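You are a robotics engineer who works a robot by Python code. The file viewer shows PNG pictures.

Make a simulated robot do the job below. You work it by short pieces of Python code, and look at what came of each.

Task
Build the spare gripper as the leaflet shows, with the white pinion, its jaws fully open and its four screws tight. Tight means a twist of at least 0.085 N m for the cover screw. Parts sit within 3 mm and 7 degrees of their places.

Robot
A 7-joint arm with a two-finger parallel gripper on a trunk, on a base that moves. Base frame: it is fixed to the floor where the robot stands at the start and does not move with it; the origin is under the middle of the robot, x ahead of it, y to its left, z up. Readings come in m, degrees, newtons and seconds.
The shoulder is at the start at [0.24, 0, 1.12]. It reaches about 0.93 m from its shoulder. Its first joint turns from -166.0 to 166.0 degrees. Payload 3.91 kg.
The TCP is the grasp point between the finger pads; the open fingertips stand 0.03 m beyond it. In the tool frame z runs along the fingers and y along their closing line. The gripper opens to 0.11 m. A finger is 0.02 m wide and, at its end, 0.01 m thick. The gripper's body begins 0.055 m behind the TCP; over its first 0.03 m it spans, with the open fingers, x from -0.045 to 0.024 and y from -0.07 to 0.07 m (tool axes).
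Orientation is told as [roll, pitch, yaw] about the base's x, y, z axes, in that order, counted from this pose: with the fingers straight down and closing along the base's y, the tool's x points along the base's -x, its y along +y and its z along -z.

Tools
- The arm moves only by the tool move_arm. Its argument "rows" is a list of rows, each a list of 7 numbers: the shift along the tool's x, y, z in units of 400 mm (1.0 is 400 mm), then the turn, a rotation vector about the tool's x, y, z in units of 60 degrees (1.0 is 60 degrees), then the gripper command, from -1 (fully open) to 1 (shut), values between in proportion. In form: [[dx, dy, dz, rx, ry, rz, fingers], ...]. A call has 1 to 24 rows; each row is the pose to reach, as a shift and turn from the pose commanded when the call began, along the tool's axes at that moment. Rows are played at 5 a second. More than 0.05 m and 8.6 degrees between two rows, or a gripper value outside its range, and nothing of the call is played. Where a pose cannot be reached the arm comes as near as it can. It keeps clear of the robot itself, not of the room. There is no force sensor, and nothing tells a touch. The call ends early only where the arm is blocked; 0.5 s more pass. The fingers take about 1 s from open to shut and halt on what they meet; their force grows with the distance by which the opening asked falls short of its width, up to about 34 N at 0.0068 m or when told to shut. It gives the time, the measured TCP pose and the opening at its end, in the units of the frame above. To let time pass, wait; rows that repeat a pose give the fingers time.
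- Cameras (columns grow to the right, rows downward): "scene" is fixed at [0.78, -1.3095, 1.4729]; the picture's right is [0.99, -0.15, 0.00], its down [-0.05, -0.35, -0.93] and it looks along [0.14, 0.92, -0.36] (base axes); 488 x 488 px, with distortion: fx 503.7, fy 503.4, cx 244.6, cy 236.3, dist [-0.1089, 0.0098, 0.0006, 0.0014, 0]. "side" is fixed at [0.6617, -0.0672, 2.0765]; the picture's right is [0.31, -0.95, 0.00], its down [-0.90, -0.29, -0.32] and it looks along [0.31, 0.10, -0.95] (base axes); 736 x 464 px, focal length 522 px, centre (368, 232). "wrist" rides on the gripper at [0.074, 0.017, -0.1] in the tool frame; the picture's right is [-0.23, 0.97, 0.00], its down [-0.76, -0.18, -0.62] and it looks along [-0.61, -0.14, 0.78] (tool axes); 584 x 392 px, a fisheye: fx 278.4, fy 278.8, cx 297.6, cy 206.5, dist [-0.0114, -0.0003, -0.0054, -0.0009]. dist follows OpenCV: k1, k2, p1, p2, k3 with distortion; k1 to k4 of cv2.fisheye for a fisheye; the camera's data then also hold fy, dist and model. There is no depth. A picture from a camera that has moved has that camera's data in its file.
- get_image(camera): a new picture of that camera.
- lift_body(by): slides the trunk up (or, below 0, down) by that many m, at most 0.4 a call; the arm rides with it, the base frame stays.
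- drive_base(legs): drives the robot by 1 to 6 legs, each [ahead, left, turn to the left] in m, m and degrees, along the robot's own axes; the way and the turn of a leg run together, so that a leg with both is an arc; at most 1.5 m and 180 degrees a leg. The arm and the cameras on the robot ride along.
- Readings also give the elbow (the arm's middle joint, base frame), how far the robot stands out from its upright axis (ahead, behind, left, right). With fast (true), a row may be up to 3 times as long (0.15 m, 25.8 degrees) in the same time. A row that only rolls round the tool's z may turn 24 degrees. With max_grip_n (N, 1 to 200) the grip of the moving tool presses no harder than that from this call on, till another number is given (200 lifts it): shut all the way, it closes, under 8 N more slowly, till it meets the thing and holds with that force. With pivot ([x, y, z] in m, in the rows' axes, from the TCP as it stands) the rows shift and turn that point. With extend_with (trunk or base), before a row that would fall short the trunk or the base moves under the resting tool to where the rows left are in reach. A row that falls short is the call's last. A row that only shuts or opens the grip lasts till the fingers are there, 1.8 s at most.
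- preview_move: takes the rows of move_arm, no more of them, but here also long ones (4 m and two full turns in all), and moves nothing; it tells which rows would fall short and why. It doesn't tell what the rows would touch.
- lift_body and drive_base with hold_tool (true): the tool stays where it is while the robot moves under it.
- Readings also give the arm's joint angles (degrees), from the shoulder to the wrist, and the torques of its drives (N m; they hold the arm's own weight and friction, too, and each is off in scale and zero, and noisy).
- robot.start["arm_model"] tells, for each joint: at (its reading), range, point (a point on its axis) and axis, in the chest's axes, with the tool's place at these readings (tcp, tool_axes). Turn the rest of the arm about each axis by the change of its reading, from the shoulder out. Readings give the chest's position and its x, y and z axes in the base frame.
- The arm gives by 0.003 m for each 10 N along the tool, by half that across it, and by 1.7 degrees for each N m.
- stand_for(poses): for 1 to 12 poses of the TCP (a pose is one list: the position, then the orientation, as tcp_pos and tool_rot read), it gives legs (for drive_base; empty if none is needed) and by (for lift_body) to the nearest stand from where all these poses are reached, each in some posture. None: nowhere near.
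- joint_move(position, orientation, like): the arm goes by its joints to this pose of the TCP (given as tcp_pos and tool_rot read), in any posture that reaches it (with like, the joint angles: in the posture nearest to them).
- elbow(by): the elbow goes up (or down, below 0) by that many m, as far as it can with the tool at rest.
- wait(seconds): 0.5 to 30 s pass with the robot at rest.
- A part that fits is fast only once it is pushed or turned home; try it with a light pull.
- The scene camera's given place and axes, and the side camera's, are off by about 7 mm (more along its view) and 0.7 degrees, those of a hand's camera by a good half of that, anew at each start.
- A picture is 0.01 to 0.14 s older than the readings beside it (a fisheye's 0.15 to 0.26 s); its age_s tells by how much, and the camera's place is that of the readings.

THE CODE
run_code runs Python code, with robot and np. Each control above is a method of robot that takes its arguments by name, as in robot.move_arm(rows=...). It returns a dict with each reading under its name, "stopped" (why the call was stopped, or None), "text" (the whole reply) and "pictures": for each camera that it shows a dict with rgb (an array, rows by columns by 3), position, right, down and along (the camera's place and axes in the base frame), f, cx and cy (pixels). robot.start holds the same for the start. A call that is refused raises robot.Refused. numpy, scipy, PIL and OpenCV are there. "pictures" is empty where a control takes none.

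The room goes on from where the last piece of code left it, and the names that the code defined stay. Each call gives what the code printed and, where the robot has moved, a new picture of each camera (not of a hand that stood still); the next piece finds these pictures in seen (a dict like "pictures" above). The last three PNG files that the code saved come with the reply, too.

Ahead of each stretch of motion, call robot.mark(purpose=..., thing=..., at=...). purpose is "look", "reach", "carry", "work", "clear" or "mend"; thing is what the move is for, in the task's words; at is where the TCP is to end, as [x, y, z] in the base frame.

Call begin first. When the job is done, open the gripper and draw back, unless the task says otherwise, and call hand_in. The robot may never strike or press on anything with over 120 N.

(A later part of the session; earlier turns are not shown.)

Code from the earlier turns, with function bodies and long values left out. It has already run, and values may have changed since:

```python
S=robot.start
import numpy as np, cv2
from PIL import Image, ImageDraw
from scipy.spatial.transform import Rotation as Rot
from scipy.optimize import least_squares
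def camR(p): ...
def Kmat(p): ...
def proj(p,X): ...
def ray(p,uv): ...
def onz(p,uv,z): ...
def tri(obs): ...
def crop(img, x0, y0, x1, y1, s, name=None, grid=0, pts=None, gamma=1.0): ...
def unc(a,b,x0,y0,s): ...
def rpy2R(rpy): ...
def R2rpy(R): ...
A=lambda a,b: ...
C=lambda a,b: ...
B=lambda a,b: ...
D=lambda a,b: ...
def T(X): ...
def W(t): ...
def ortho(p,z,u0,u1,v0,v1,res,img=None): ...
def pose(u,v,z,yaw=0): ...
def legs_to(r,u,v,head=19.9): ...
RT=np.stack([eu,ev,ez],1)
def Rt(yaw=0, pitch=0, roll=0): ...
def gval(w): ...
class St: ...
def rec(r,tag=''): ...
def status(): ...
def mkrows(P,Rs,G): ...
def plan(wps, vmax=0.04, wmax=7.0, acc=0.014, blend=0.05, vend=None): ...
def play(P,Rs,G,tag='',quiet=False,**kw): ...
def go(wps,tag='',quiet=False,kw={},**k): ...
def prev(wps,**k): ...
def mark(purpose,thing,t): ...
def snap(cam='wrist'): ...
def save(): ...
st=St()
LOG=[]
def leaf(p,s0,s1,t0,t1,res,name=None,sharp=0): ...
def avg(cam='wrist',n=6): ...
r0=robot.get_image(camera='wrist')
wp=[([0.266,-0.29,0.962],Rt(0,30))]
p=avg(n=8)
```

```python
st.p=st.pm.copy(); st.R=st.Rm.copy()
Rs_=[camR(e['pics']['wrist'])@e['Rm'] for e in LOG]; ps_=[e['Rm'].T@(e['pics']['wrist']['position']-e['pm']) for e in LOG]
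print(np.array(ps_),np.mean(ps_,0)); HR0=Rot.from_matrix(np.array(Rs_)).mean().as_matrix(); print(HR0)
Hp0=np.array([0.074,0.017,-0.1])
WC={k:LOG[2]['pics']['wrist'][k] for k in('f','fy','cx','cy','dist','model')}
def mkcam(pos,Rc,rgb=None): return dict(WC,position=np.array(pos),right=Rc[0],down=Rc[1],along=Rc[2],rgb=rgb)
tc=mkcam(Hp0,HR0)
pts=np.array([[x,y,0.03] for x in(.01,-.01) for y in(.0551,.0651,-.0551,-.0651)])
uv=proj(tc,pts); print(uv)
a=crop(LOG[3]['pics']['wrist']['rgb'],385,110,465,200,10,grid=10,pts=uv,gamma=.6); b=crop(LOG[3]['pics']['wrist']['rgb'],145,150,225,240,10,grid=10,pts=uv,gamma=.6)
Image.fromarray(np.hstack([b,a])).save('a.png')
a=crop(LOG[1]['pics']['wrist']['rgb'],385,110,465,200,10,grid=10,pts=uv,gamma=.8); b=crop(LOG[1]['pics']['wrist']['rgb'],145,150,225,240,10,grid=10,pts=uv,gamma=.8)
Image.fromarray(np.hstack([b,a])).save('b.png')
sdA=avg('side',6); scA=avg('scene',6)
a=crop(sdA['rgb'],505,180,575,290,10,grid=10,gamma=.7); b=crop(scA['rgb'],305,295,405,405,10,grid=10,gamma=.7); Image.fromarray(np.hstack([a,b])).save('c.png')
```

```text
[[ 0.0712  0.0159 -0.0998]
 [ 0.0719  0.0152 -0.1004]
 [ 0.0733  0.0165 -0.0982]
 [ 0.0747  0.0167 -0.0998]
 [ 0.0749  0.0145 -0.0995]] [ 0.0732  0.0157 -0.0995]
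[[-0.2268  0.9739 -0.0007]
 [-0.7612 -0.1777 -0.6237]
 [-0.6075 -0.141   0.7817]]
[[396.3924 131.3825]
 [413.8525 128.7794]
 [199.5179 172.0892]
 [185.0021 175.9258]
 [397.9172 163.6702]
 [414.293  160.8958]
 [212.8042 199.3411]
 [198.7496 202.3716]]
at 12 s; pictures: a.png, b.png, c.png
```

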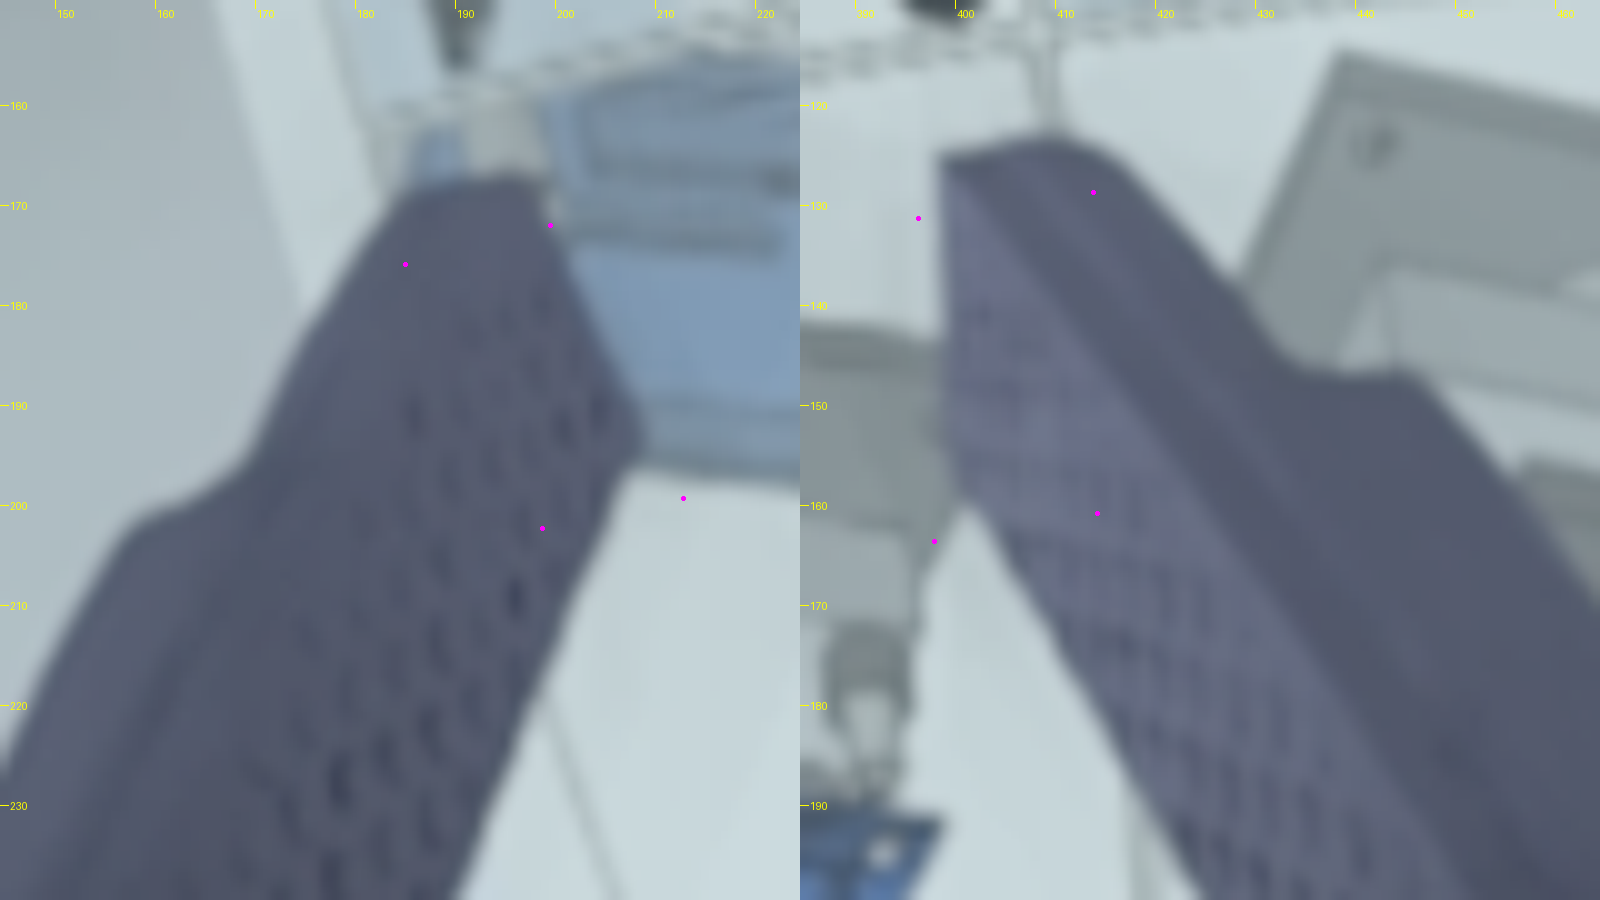

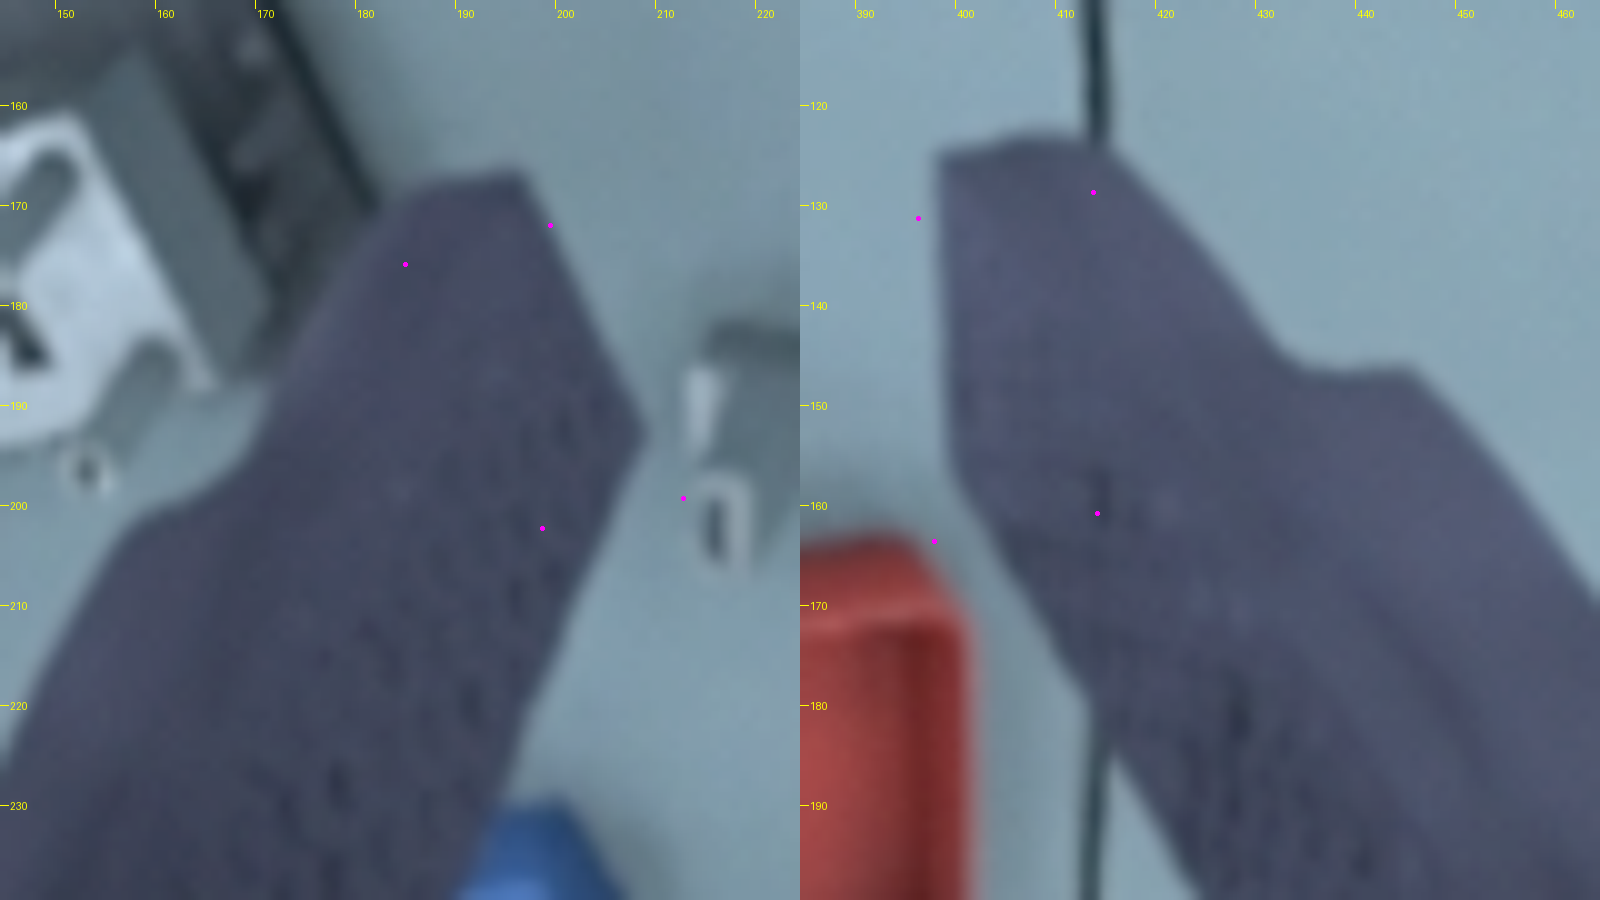

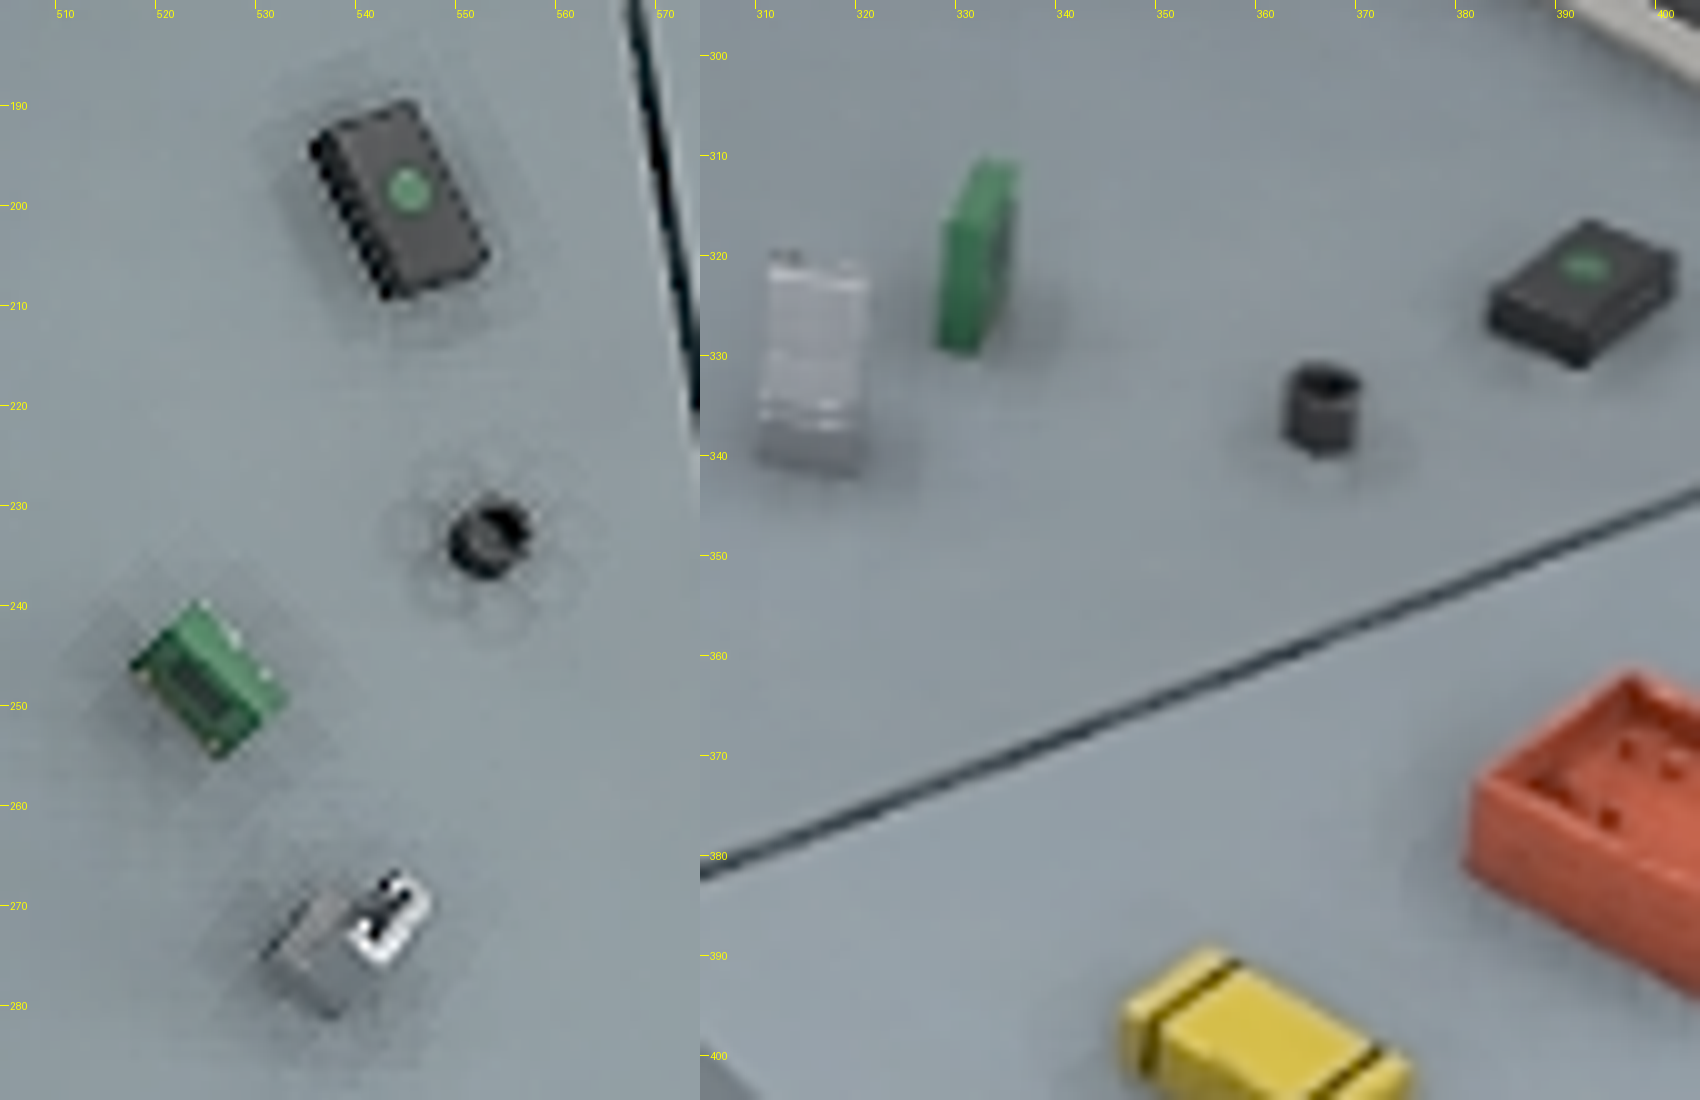

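```python
FT=np.array([[.01,.0551,.03],[-.01,.0551,.03],[.01,-.0551,.03],[-.01,-.0551,.03]]); FU=np.array([[398.2,124.7],[399.3,157.0],[196.7,166.3],[209.3,193.0]])
def hcam(x): return mkcam(Hp0+x[:3],HR0@Rot.from_rotvec(x[3:6]).as_matrix().T)
s=least_squares(lambda x:np.r_[(proj(hcam(x),FT)-FU).ravel()/0.3,x[:3]/0.004,x[3:]/0.006],np.zeros(6),x_scale=1e-3)
print(s.x[:3]*1000,np.degrees(s.x[3:]),s.fun[:8]*.3)
AM=S['arm_model']
def fk(q):
    R=np.eye(3); t=np.zeros(3)
    for i in range(7):
        a=np.array(AM['axis'][i]); a=a/np.linalg.norm(a); p=np.array(AM['point'][i]); Ri=Rot.from_rotvec(a*np.radians(q[i]-AM['at'][i])).as_matrix()
        t=t+R@(p-Ri@p); R=R@Ri
    return R@np.array(AM['tcp'])+t, R@np.array(AM['tool_axes']).T
def campose(e):
    q=e['pics']['wrist']; R=camR(q).T@HR0; return q['position']-R@Hp0,R
ch=np.mean([e['chest'] for e in LOG[1:]],0); cR=Rot.from_matrix(np.array([np.array(e['cax']).T for e in LOG[1:]])).mean().as_matrix()
for e in LOG[1:]:
    p,R=fk(e['q']); p=ch+cR@p; R=cR@R; pc,Rc=campose(e)
    dv=lambda A,B:np.round(Rot.from_matrix(A@B.T).as_rotvec(degrees=True),2)
    print('fk-meas',np.round((p-e['pm'])*1000,1),dv(R,e['Rm']),'cam-meas',np.round((pc-e['pm'])*1000,1),dv(Rc,e['Rm']),'fk-cam',np.round((p-pc)*1000,1),dv(R,Rc),e['chest'],e['base'],np.round(Rot.from_matrix(np.array(e['cax']).T).as_euler('xyz',degrees=True),2))
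b1=T(onz(sdA,(523.2,240.6),.872)); b2=T(onz(sdA,(532.2,250.3),.872)); print(b1,b2,np.degrees(np.arctan2(*(b1-b2)[[1,0]])))
print(T(tri([(sdA,(527.7,245.4)),(scA,(332.6,313.7))])[0]))
```

```text
[-3.6965 -1.0078  1.8616] [-0.007  -0.474  -0.2755] [-0.2457 -0.4372  0.0381  0.5111 -0.3496 -0.7022  0.5927  0.69  ]
fk-meas [ 2.  -0.2  1.8] [-0.03  0.04  0.1 ] cam-meas [ 2.3 -1.   0.3] [-0.06  0.12  0.1 ] fk-cam [-0.4  0.8  1.6] [ 0.03 -0.07  0.01] [0.5927, -0.1523, 1.1207] [0.4573, -0.2028, 20.5] [-0.02 -0.01 20.33]
fk-meas [ 0.1  1.8 -0.6] [0.04 0.02 0.06] cam-meas [ 1.9 -0.1 -0.8] [ 0.06 -0.06 -0.12] fk-cam [-1.8  1.9  0.2] [-0.01  0.08  0.18] [0.594, -0.1526, 1.1225] [0.4578, -0.2029, 20.5] [ 0.    0.   20.33]
fk-meas [-0.9  0.9  1.7] [-0.04 -0.05 -0.07] cam-meas [-0.1 -0.8 -0.4] [-0.01 -0.13 -0.16] fk-cam [-0.7  1.7  2.1] [-0.03  0.08  0.09] [0.5926, -0.1527, 1.1201] [0.4578, -0.2029, 20.5] [-0.01  0.   20.33]
fk-meas [-0.4 -1.5 -2.5] [0.03 0.02 0.04] cam-meas [ 0.3 -2.2 -1. ] [0.05 0.08 0.13] fk-cam [-0.6  0.8 -1.5] [-0.01 -0.06 -0.09] [0.5938, -0.1526, 1.1232] [0.4578, -0.2029, 20.5] [ 0.    0.   20.33]
[ 0.0532 -0.3639  0.872 ] [ 0.0279 -0.3824  0.872 ] 36.23178443102058
[ 0.038  -0.3702  0.8815]
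at 12 s; pictures: none, as the robot has not moved
```

```python
HX=s.x.copy()
mark('reach','green board',[0.038,-0.371,0.945])
r=go([([0.10,-0.385,0.975],Rt(5,5),0.06)],'board_far'); p=avg(n=4)
r=go([([0.038,-0.371,0.94],Rt(39,0),0.04)],'board_hover'); p=avg(n=4)
crop(LOG[-2]['pics']['wrist']['rgb'],130,20,450,240,5,'a.png',grid=20,gamma=.8); crop(p['rgb'],130,20,450,240,5,'b.png',grid=20,gamma=.8)
```

```text
#5 t 13.4 T [ 0.0991 -0.3866  0.9744] rpy [ 0.1 -5.1  5.3] w 0.0604 | meas-cmd mm [-0.9 -1.6 -0.6] deg [ 0.11 -0.09  0.31] stopped None
   q [-5.3, 94.1, 85.3, 94.9, -89.3, -94.7, -94.4] tq [0.52, 24.89, -8.29, 0.36, 0.07, -0.07, 0.03] elbow [ 0.0398 -0.0274  1.1487] chest z 1.1206
#6 t 15.6 T [ 0.0362 -0.3714  0.9404] rpy [ 0.   0.  39.5] w 0.0443 | meas-cmd mm [-1.8 -0.4  0.4] deg [-0.  -0.   0.5] stopped None
   q [-8.4, 88.9, 87.0, 105.4, -89.7, -93.0, -135.9] tq [-0.22, 21.74, -8.56, 0.88, 0.17, 0.09, 0.02] elbow [ 0.0433 -0.0083  1.1259] chest z 1.1312
at 16 s; pictures: scene, wrist, side, a.png, b.png
```

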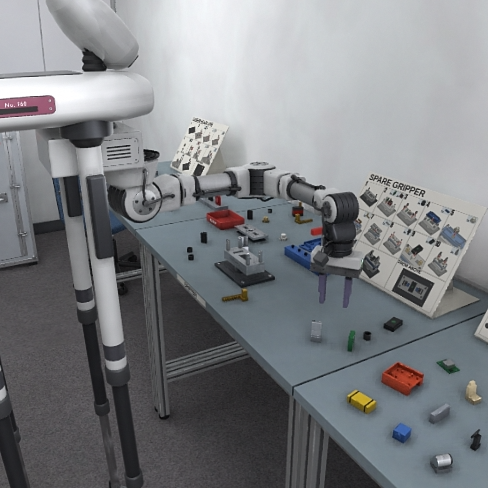

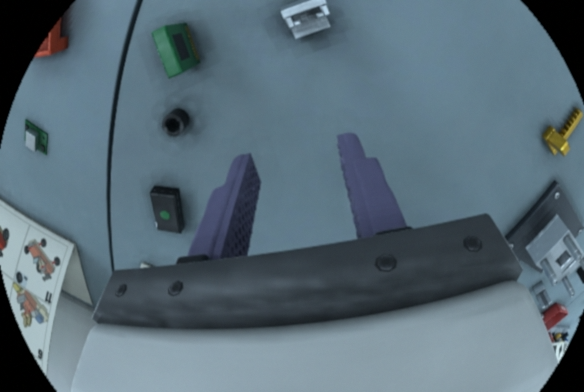

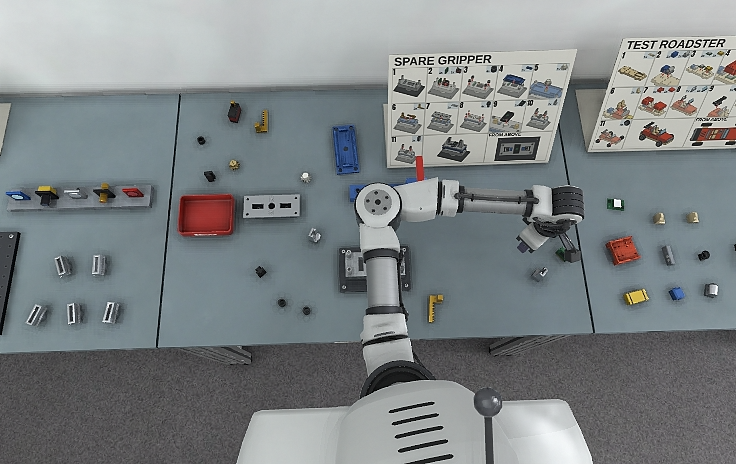

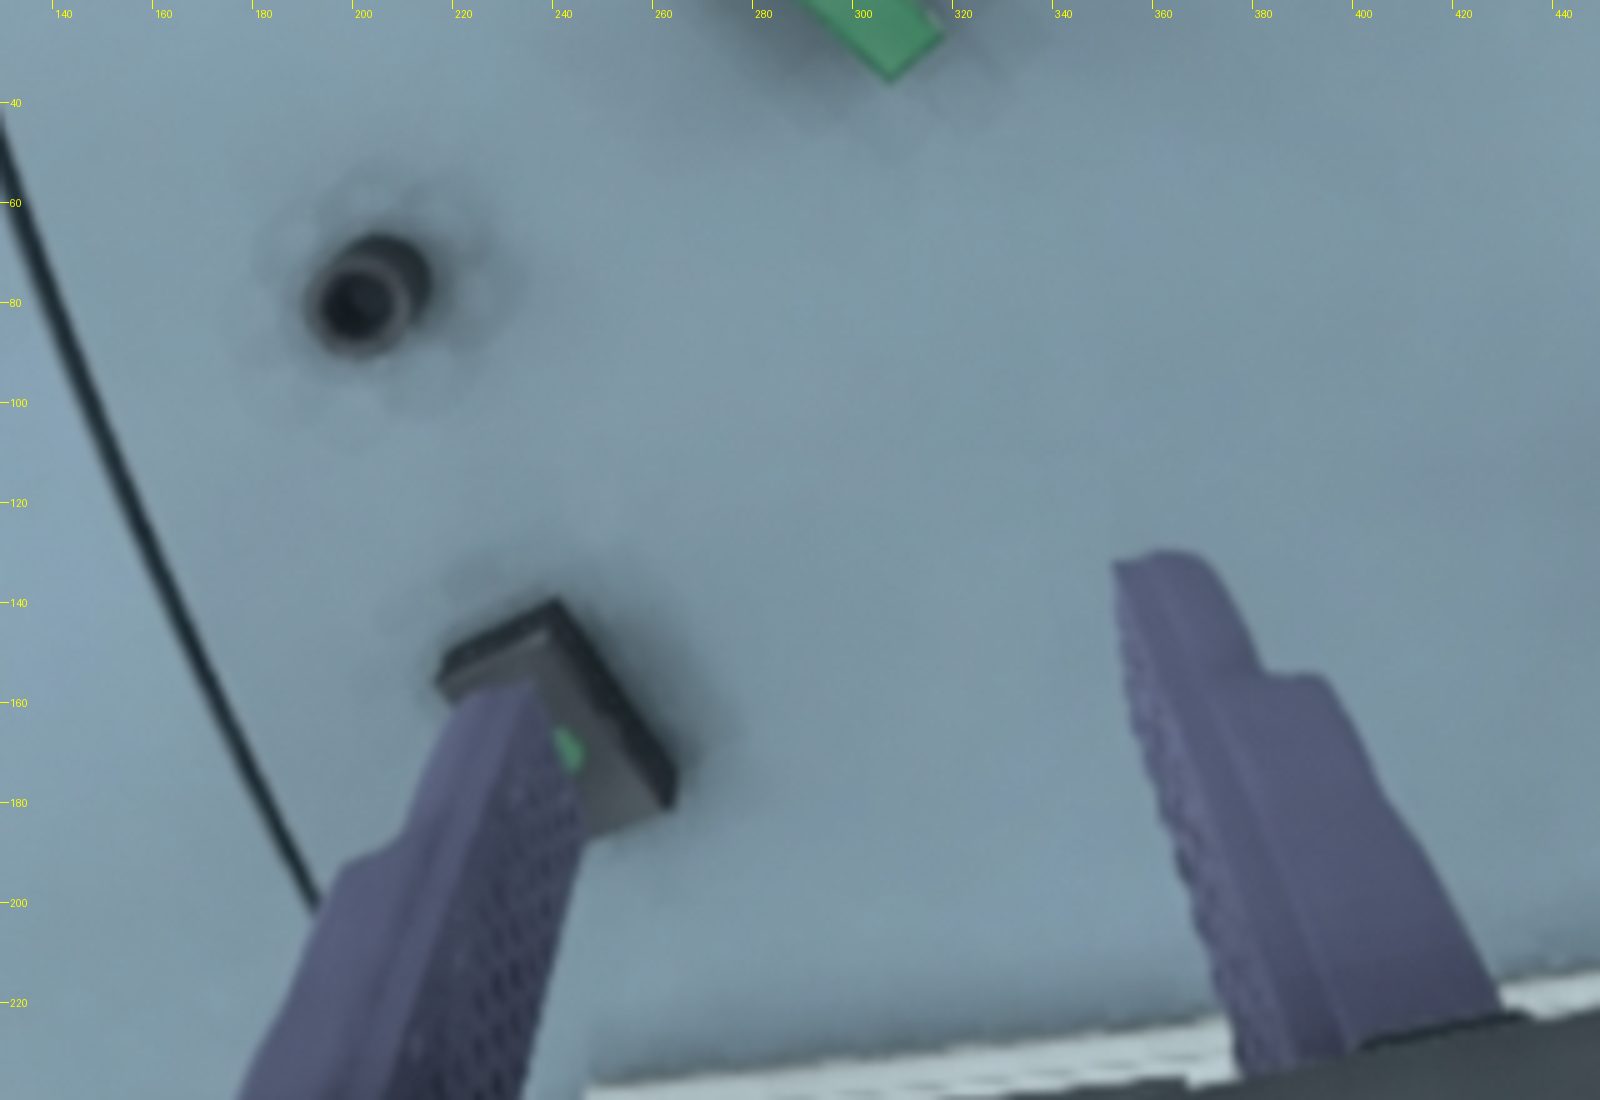

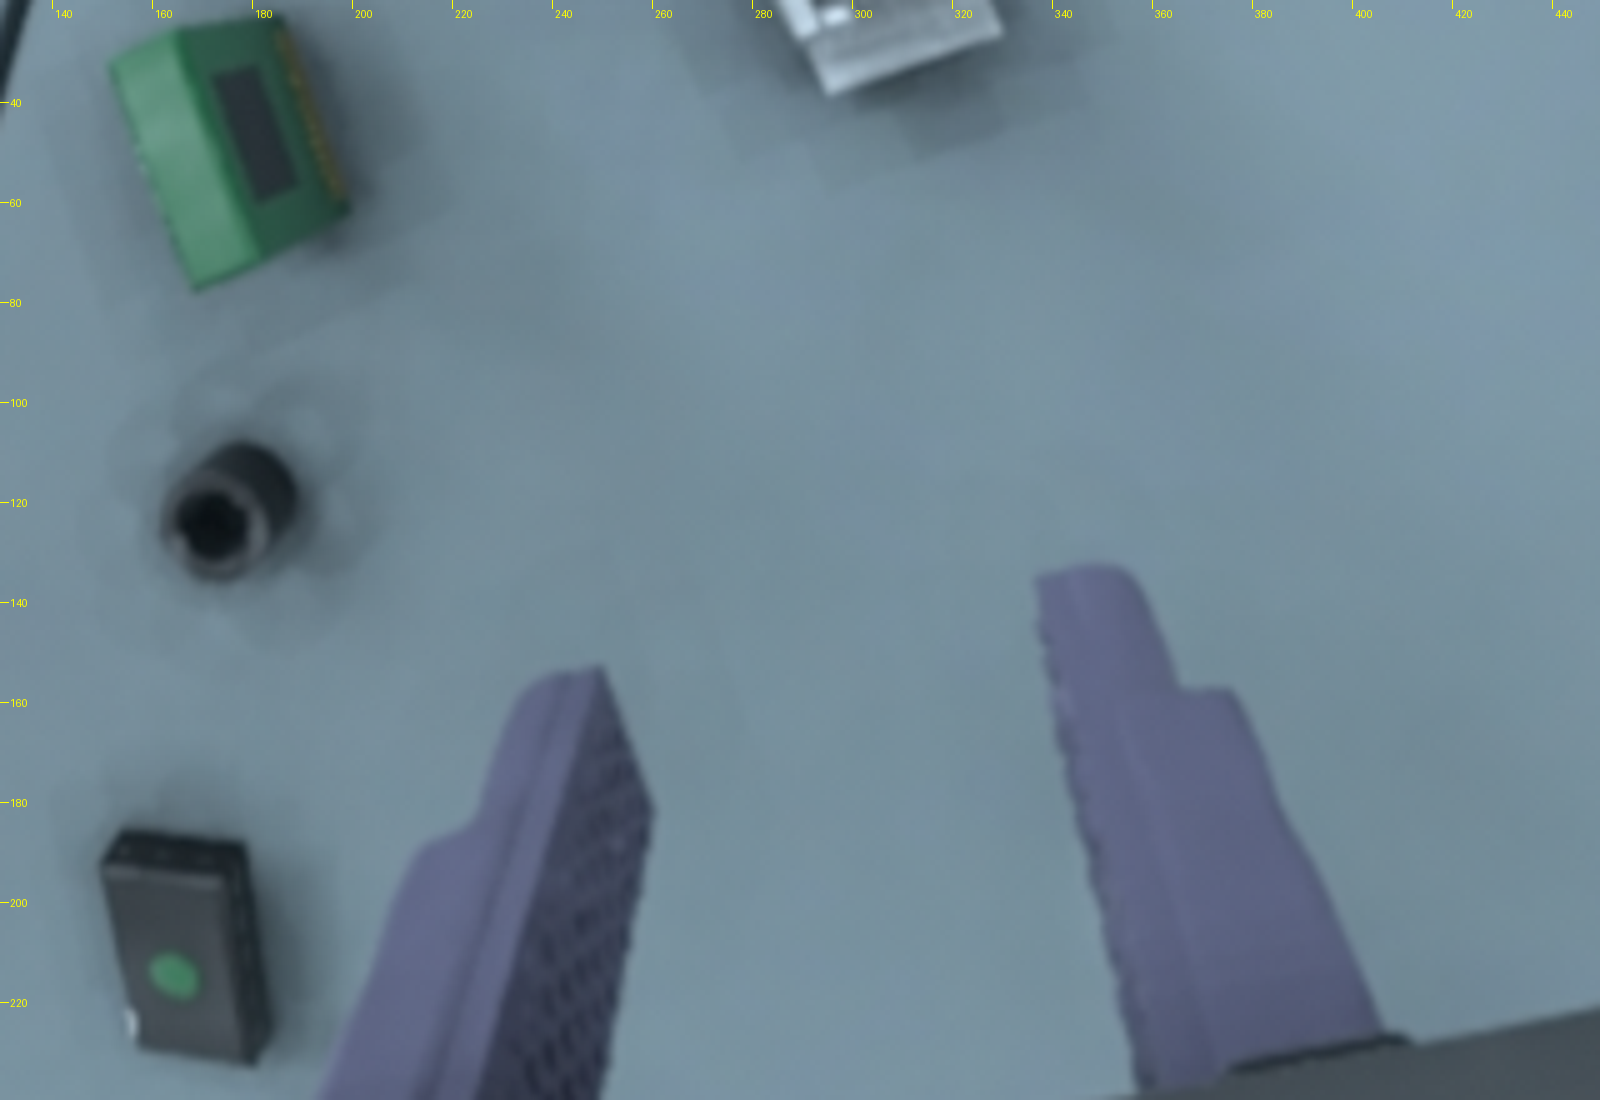

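```python
lib3 = r'''
def H(p,R):
    M=np.eye(4); M[:3,:3]=R; M[:3,3]=p; return M
def xh(x): return H(x[:3],Rot.from_rotvec(x[3:6]).as_matrix())
def refit(i0=None,verbose=False,last=14):
    # the commanded poses form an exact chain; fit its one unknown rigid offset to the readings
    idx=[i for i in range(st.i0 if i0 is None else i0,len(LOG)) if not LOG[i].get('contact')][-last:]
    c=st.p.copy()
    def Cof(x,e): 
        R=Rot.from_rotvec(x[3:]).as_matrix(); return c+x[:3]+R@(e['pc']-c),R@e['Rc']
    def res(x):
        o=[]
        for i in idx:
            e=LOG[i]; p,R=Cof(x,e)
            ms=[(e['pm'],e['Rm'])]+([campose(e)] if 'wrist' in e['pics'] else [])
            for pm,Rm in ms: o.append(np.r_[(pm-p)/0.001,Rot.from_matrix(Rm@R.T).as_rotvec()/0.003])
        return np.array(o)
    x=least_squares(lambda x:res(x).ravel(),np.zeros(6),x_scale=1e-3).x
    if verbose: print(np.round(res(x)*[1,1,1,.172,.172,.172],2)); print('shift',x[:3]*1000,np.degrees(x[3:]))
    for e in LOG[st.i0:]: e['pc'],e['Rc']=Cof(x,e)
    st.p=LOG[-1]['pc'].copy(); st.R=LOG[-1]['Rc'].copy()
'''
open('lib3.py','w').write(lib3); exec(lib3)
Ds=[]
for k in range(2,7):
    a=LOG[k-1]; s0=H(a['pm'],a['Rm']) if k in(2,3,5) else H(a['pc'],a['Rc'])
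    Ds.append(np.linalg.inv(s0)@H(LOG[k]['pc'],LOG[k]['Rc']))
M=H(LOG[1]['pm'],LOG[1]['Rm'])
for k,d in zip(range(2,7),Ds):
    M=M@d; LOG[k]['pc']=M[:3,3].copy(); LOG[k]['Rc']=M[:3,:3].copy()
st.i0=1; st.p=LOG[-1]['pc'].copy(); st.R=LOG[-1]['Rc'].copy()
refit(verbose=True)
for e in LOG[1:]:
    p,R=fk(e['q']); c=ch.copy(); 
    if e is LOG[-1]: c[2]=e['chest'][2]
    p=c+cR@p; R=cR@R; print(np.round((p-e['pc'])*1000,1),np.round(Rot.from_matrix(R@e['Rc'].T).as_rotvec(degrees=True),2))
print(st.r['text'])
sdB=avg('side',3); scB=avg('scene',3)
a=crop(sdB['rgb'],505,180,595,290,8,grid=10,gamma=.7); b=crop(scB['rgb'],305,270,405,380,8,grid=10,gamma=.7); Image.fromarray(np.hstack([a,b])).save('c.png')
```

```text
[[-2.73  1.09 -0.3   0.   -0.09 -0.02]
 [-0.38  0.1  -0.03 -0.06  0.03  0.08]
 [ 1.18 -0.76  0.34 -0.17  0.17  0.22]
 [ 3.06 -0.89 -0.45 -0.12  0.11  0.1 ]
 [ 1.21  0.24  1.55  0.04  0.03  0.15]
 [ 1.08 -0.56  1.16  0.03 -0.1  -0.01]
 [ 0.2   1.24  0.09  0.06  0.04 -0.28]
 [ 0.45 -1.   -0.9   0.1   0.12 -0.15]
 [-0.79 -0.   -0.57  0.19 -0.01  0.03]
 [-0.22 -0.71 -1.17  0.06 -0.08 -0.14]
 [-2.09  1.18  0.46  0.06  0.04  0.22]
 [-0.96  0.06 -0.17 -0.13 -0.01  0.07]]
shift [ 2.5419 -0.9949 -0.2422] [-0.0022  0.0861  0.0155]
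[-0.8  0.9  1.5] [-0.03 -0.04  0.09]
[ 1.3  1.  -0.2] [-0.13  0.19  0.28]
[0.3 1.1 3.2] [-0.   -0.02  0.08]
[-0.2 -0.2 -2.4] [ 0.09  0.06 -0.24]
[-0.9  0.3  1. ] [ 0.11 -0.16  0.02]
[-1.2  1.2  1.1] [-0.12 -0.04  0.09]
clock: 15.6
tcp_pos: [1.1365, -0.3179, 0.9404]
tool_rot: [0.0, 0.0, 59.4]
grip_width: 0.0443
joint angles: [-8.4, 88.9, 87.0, 105.4, -89.7, -93.0, -135.9]
joint torques: [-0.22, 21.74, -8.56, 0.88, 0.17, 0.09, 0.02]
elbow: [1.0195, 0.0259, 1.1259]
joints allow a turn about the tool's z of: [300.0, -30.0]
trunk travel left (down, up): [-0.639, 0.043]
robot x, y, heading: [0.4578, -0.2029, 20.5]
stands out: [0.668, 0.34, 0.34, 0.402]
chest position: [0.5934, -0.153, 1.1312]
chest axes: [[0.9377, 0.3475, 0.0], [-0.3475, 0.9377, 0.0], [0.0, 0.0, 1.0]]
at 16 s; pictures: c.png
```

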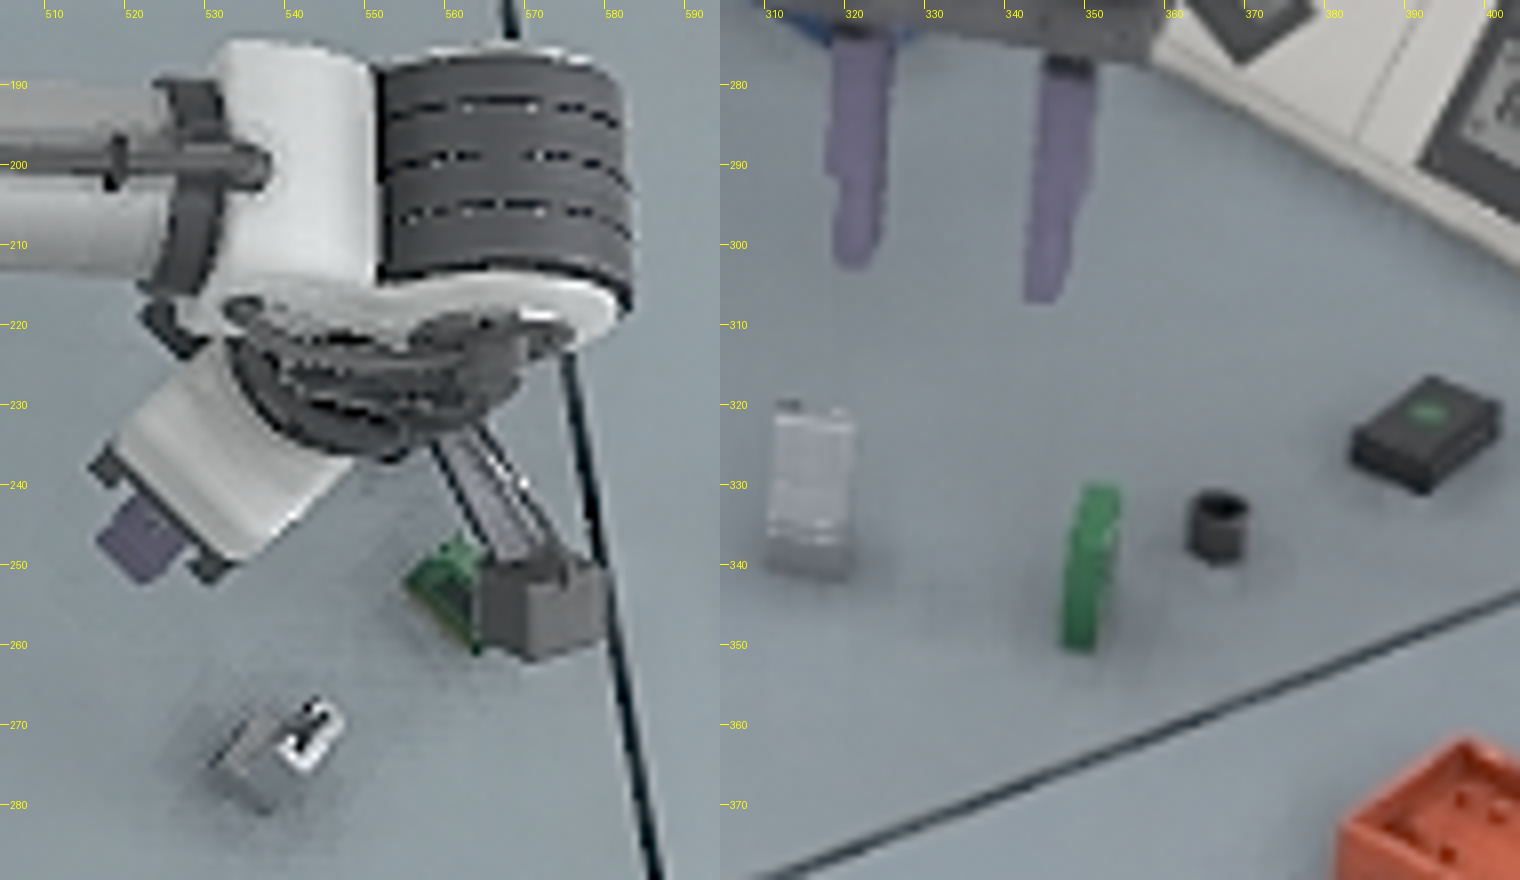

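```python
lib4 = r'''
from scipy.ndimage import map_coordinates, gaussian_filter
class Prim:
    # convex prism from bottom/top loops (ccw from above); smooth: side edges only as silhouettes
    def __init__(s,bot,top,smooth=False,edges=True,solid=True,use='btv'):
        s.b=np.array(bot,float); s.t=np.array(top,float); s.smooth=smooth; s.edges=edges; s.solid=solid; s.use=use
    def tf(s,M): 
        f=lambda X:X@M[:3,:3].T+M[:3,3]; return Prim(f(s.b),f(s.t),s.smooth,s.edges,s.solid,s.use)
    def planes(s):
        b,t=s.b,s.t; b2=np.roll(b,-1,0); c=(b.mean(0)+t.mean(0))/2
        n=np.cross(b2-b,t-b); nb=np.cross(b[1]-b[0],b[2]-b[1]); nt=np.cross(t[1]-t[0],t[2]-t[1])
        N=np.vstack([n,nb,nt]); P=np.vstack([b,b[0],t[0]]); N/=np.linalg.norm(N,axis=1)[:,None]+1e-15
        N*=np.sign(((P-c)*N).sum(1))[:,None]; return N,(N*P).sum(1)
    def segs(s):
        return np.concatenate([np.stack([s.b,np.roll(s.b,-1,0)],1),np.stack([s.t,np.roll(s.t,-1,0)],1),np.stack([s.b,s.t],1)])
    def segmask(s,C):
        n=len(s.b)
        if not s.edges: return np.zeros(3*n,bool)
        if not s.solid: return np.r_[np.full(n,'b' in s.use),np.full(n,'t' in s.use),np.full(n,'v' in s.use)]
        N,d=s.planes(); fr=(N@C-d)>0; f=fr[:n]; fp=np.roll(f,1)
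        return np.r_[(f|fr[n])&('b' in s.use),(f|fr[n+1])&('t' in s.use),((f!=fp) if s.smooth else (f|fp))&('v' in s.use)]
def box(x0,x1,y0,y1,z0,z1,**k):
    l=lambda z:[[x0,y0,z],[x1,y0,z],[x1,y1,z],[x0,y1,z]]; return Prim(l(z0),l(z1),**k)
def cyl(x,y,r,z0,z1,r1=None,n=24,a0=0,**k):
    a=np.arange(n)*2*np.pi/n+a0; l=lambda r,z:np.stack([x+r*np.cos(a),y+r*np.sin(a),np.full(n,z)],1)
    k.setdefault('smooth',n>8); return Prim(l(r,z0),l(r if r1 is None else r1,z1),**k)
def ring(x,y,r,z,**k): return cyl(x,y,r,z-1e-3,z,solid=False,use='t',**k)
def rect(x0,x1,y0,y1,z): return box(x0,x1,y0,y1,z-1e-3,z,solid=False,use='t')
def loop(P): P=np.array(P,float); return Prim(P-[0,0,1e-3],P,solid=False,use='t')
def place(prims,M): return [p.tf(M) for p in prims]
def HT(u,v,z,yaw=0,rx=0,ry=0): return H(W([u,v,z]),RT@Rot.from_euler('xyz',[rx,ry,yaw],degrees=True).as_matrix())
def hand(w,edges=False):
    o=[]
    for sg in(1,-1):
        for a,b,z0,z1,h in[(0,.0105,.008,.03,.01),(0,.016,-.06,.009,.0105)]:
            y=sorted([sg*(w/2+a),sg*(w/2+b)]); o.append(box(-h,h,y[0],y[1],z0,z1,edges=edges))
    o.append(box(-.045,.0235,-.07,.07,-.09,-.055,edges=False)); return o
def hidden(C,X,prims,eps=3e-4):
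    D=X-C; L=np.linalg.norm(D,axis=1); D=D/L[:,None]; hid=np.zeros(len(X),bool)
    for p in prims:
        if not p.solid: continue
        N,d=p.planes(); den=D@N.T; num=(d-1e-4)-N@C
        with np.errstate(divide='ignore',invalid='ignore'): t=num/den
        t0=np.where(den<0,t,-np.inf).max(1); t1=np.where(den>0,t,np.inf).min(1)
        hid|=(t0<t1)&(t0<L-eps)&(t1>0)
    return hid
def allsegs(prims): return np.concatenate([p.segs() for p in prims])
def samples(cam,prims,occ=[],step=1.5,margin=1.5):
    C=cam['position']; Sg=allsegs(prims); m=np.concatenate([p.segmask(C) for p in prims])
    sm=np.concatenate([np.r_[np.full(2*len(p.b),len(p.b)>8),np.full(len(p.b),False)] for p in prims])
    uv=proj(cam,Sg); L=np.linalg.norm(uv[:,1]-uv[:,0],axis=1); I=[];Tt=[]
    for i in np.where(m)[0]:
        if sm[i]: k=max(1,int(L[i]/step)); t=(np.arange(k)+.5)/k
        else:
            if L[i]<2*margin+.5: continue
            k=max(1,int((L[i]-2*margin)/step)); t=(margin+(np.arange(k)+.5)/k*(L[i]-2*margin))/L[i]
        I+=[i]*len(t); Tt+=list(t)
    I=np.array(I,int); Tt=np.array(Tt); X=Sg[I,0]+(Sg[I,1]-Sg[I,0])*Tt[:,None]
    ok=~hidden(C,X,list(prims)+list(occ)); u=proj(cam,X); h,w=cam['rgb'].shape[:2]
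    ok&=(u[:,0]>2)&(u[:,0]<w-3)&(u[:,1]>2)&(u[:,1]<h-3)&(((X-C)@cam['along'])>0)
    return I[ok],Tt[ok]
def spts(Sg,I,Tt): return Sg[I,0]+(Sg[I,1]-Sg[I,0])*Tt[:,None]
def match(cam,prims,occ=[],rng=2.5,thr=2.0,step=1.5):
    I,Tt=samples(cam,prims,occ,step); Sg=allsegs(prims)
    u=proj(cam,spts(Sg,I,Tt)); d=proj(cam,spts(Sg,I,Tt+1e-3))-u; d/=np.linalg.norm(d,axis=1)[:,None]+1e-12; n=np.stack([-d[:,1],d[:,0]],1)
    o=np.arange(-rng-.5,rng+.51,.1); im=np.asarray(cam['rgb'],np.float32); pr=0
    for tt in(-.7,0,.7):
        P=u[:,None]+n[:,None]*o[None,:,None]+tt*d[:,None]
        pr=pr+np.stack([map_coordinates(im[...,c],[P[...,1],P[...,0]],order=3,mode='nearest') for c in range(3)],-1)/3
    g=np.linalg.norm(pr[:,10:]-pr[:,:-10],axis=2)/1.732; oo=o[5:-5]
    pk=np.zeros_like(g,bool); pk[:,1:-1]=(g[:,1:-1]>=g[:,:-2])&(g[:,1:-1]>g[:,2:])
    sc_=np.where(pk,np.sqrt(g)*np.exp(-oo**2/(2*(rng*.7)**2)),0); j=sc_.argmax(1); gg=g[np.arange(len(j)),j]
    ok=(sc_.max(1)>0)&(gg>thr)
    return dict(I=I[ok],T=Tt[ok],n=n[ok],q=(u+n*oo[j][:,None])[ok],w=np.clip(gg[ok]/8,0.25,1)**.5)
def fit(scene,P,free,prior={},rngs=(3,2,1.5,1.2),extra=None,verbose=True,thr=2.0):
    # scene(P) -> list of (cam, prims, occluders); free: {name: prior sigma}
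    P=dict(P); names=list(free); x0=np.array([prior.get(k,P[k]) for k in names],float); sg=np.array([free[k] for k in names],float)
    y=(np.array([P[k] for k in names])-x0)/sg
    mk=lambda y:{**P,**dict(zip(names,x0+y*sg))}
    for rg in rngs:
        Ms=[match(c,pr,oc,rg,thr) for c,pr,oc in scene(mk(y))]
        def res(y):
            Q=mk(y); o=[]
            for (c,pr,oc),m in zip(scene(Q),Ms):
                e=((proj(c,spts(allsegs(pr),m['I'],m['T']))-m['q'])*m['n']).sum(1)
                o.append(np.sign(e)*np.sqrt(np.log1p((e/.5)**2))*.5*m['w']/.6)
            return np.concatenate(o+[y]+([extra(Q)] if extra else []))
        s=least_squares(res,y,diff_step=None,x_scale=1.0,max_nfev=12,jac=lambda y:numjac(res,y)); y=s.x
    Q=mk(y); sd_=np.sqrt(np.diag(np.linalg.inv(s.jac.T@s.jac)))*sg
    if verbose:
        print(' '.join('%s=%.4f(%.4f)'%(k,Q[k],e) for k,e in zip(names,sd_)))
        for (c,pr,oc),m in zip(scene(Q),Ms):
            e=((proj(c,spts(allsegs(pr),m['I'],m['T']))-m['q'])*m['n']).sum(1); print('  n',len(e),'mad %.2f'%np.median(np.abs(e)),end=';')
        print()
    return Q
def numjac(f,y,h=1e-3):
    f0=f(y); return np.stack([(f(y+h*np.eye(len(y))[i])-f0)/h for i in range(len(y))],1)
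def show(cam,prims,occ=[],name=None,pad=12,size=800,gamma=.7,bb=None,dots=True,grid=10,extra=None):
    I,Tt=samples(cam,prims,occ,step=1.2,margin=0.); u=proj(cam,spts(allsegs(prims),I,Tt)); h,w=cam['rgb'].shape[:2]
    if bb is None:
        c=(u.min(0)+u.max(0))/2; r=(u.max(0)-u.min(0)).max()/2+pad; bb=[int(c[0]-r),int(c[1]-r)]; bb+=[bb[0]+int(2*r),bb[1]+int(2*r)]
    s=size/(bb[3]-bb[1]); im=crop(cam['rgb'],*bb,s,grid=grid,gamma=gamma).resize((int(round(s*(bb[2]-bb[0]))),size)); d=ImageDraw.Draw(im)
    if dots:
        for a,b in (u-bb[:2]+.5)*s: d.ellipse([a-1,b-1,a+1,b+1],fill=(255,0,255))
    if extra is not None:
        for a,b in (proj(cam,np.array(extra).reshape(-1,3))-bb[:2]+.5)*s: d.ellipse([a-3,b-3,a+3,b+3],fill=(255,255,0))
    if name: im.save(name)
    return im
def cat(ims,name): 
    h=max(i.size[1] for i in ims); o=Image.new('RGB',(sum(i.size[0] for i in ims),h)); x=0
    for i in ims: o.paste(i,(x,0)); x+=i.size[0]
    o.save(name)
def tool(k,dx=None):
    e=LOG[k]; M=H(e.get('pe',e['pc']),e.get('Re',e['Rc']))
    if dx is not None: M=H(M[:3,3]+RT@np.array(dx[:3]),RT@Rot.from_rotvec(np.radians(dx[3:6])).as_matrix()@RT.T@M[:3,:3])
    return M
def wcam(k,dx=None,hx=None,M=None):
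    M=tool(k,dx) if M is None else M; hx=HX if hx is None else hx
    return mkcam(M[:3,3]+M[:3,:3]@(Hp0+hx[:3]),HR0@Rot.from_rotvec(hx[3:6]).as_matrix().T@M[:3,:3].T,LOG[k]['pics']['wrist']['rgb'])
def hocc(k,dx=None): return place(hand(LOG[k]['w']),tool(k,dx))
'''
open('lib4.py','w').write(lib4); exec(lib4)
for e in LOG[1:]:
    p,R=fk(e['q']); cr=np.array(e['cax']).T; p=np.array(e['chest'])+cr@p; R=cr@R; print(np.round((p-e['pc'])*1000,1),np.round(Rot.from_matrix(R@e['Rc'].T).as_rotvec(degrees=True),2))
c5,c6=wcam(5),wcam(6)
X,er=tri([(c5,(201.2,80.7)),(c6,(172.2,124.5))]); print('spacer',T(X),er)
X,er=tri([(c5,(240.8,139.3)),(c6,(178.8,187.8))]); print('sensor bottom corner',T(X),er)
for uv in [(150.8,32),(164.7,25.5),(181.5,71.5),(168.5,78)]: print(T(onz(c6,uv,0.875)))
print(T(onz(c6,(199.8,61.3),0.845)))
```

```text
[-1.4  1.2  0.5] [-0.04 -0.05  0.09]
[2.  1.  0.6] [-0.12  0.19  0.27]
[-0.3  1.   1.6] [-0.   -0.02  0.08]
[ 0.3 -0.3 -0.9] [ 0.1   0.06 -0.24]
[-1.5  0.1 -0.1] [ 0.11 -0.15  0.02]
[-1.1  0.8  1. ] [-0.11 -0.04  0.09]
spacer [ 0.0718 -0.4546  0.8643] [array([-0.24,  0.16]), array([ 0.3 , -0.03])]
sensor bottom corner [ 0.1367 -0.4401  0.8506] [array([ 0.14, -0.09]), array([-0.16,  0.02])]
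[ 0.0105 -0.4844  0.875 ]
[ 0.0042 -0.4764  0.875 ]
[ 0.0288 -0.4558  0.875 ]
[ 0.0356 -0.463   0.875 ]
[ 0.0271 -0.4542  0.845 ]
at 16 s; pictures: none, as the robot has not moved
```

```python
def padfaces(w,h=0.01,zt=0.03,z0=-0.035,tl=0):
    o=[]
    for sg in(1,-1):
        y=sg*w/2; y0=y+sg*tl
        o.append(Prim([[h,y0,z0],[h,y,zt],[-h,y,zt],[-h,y0,z0]],[[h,y0+sg*1e-3,z0],[h,y+sg*1e-3,zt],[-h,y+sg*1e-3,zt],[-h,y0+sg*1e-3,z0]],solid=False,use='b'))
    return o
def hxof(Q): return np.r_[Q['hx'],Q['hy'],Q['hz'],np.radians([Q['ha'],Q['hb'],Q['hc']])]
PH=dict(hx=HX[0],hy=HX[1],hz=HX[2],ha=np.degrees(HX[3]),hb=np.degrees(HX[4]),hc=np.degrees(HX[5]),h=.01,w1=.1102,w5=.0604,w6=.042,tl=0.)
def scF(Q):
    o=[]
    for k,w in((1,Q['w1']),(3,Q['w1']),(5,Q['w5']),(6,Q['w6'])):
        o.append((wcam(k,hx=hxof(Q),M=np.eye(4)),padfaces(w,Q['h'],tl=Q['tl']),hand(w+.002)))
    return o
Q=fit(scF,PH,dict(hx=.004,hy=.004,hz=.004,ha=.4,hb=.4,hc=.4,h=.0005,w5=.001,w6=.004,tl=.0005),prior=dict(hx=0,hy=0,hz=0,ha=0,hb=0,hc=0))
S_=scF(Q)
cat([show(*S_[0],bb=[150,110,450,260],size=800)],'a.png'); cat([show(*S_[3],bb=[200,120,400,260],size=1000)],'b.png')
```

```text
hx=-0.0064(0.0003) hy=-0.0001(0.0001) hz=0.0006(0.0002) ha=0.2366(0.0453) hb=0.5034(0.1487) hc=-0.0818(0.0529) h=0.0096(0.0000) w5=0.0613(0.0001) w6=0.0440(0.0001) tl=-0.0006(0.0001)
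  n 200 mad 0.12;  n 201 mad 0.11;  n 247 mad 0.27;  n 87 mad 0.54;
at 16 s; pictures: a.png, b.png
```

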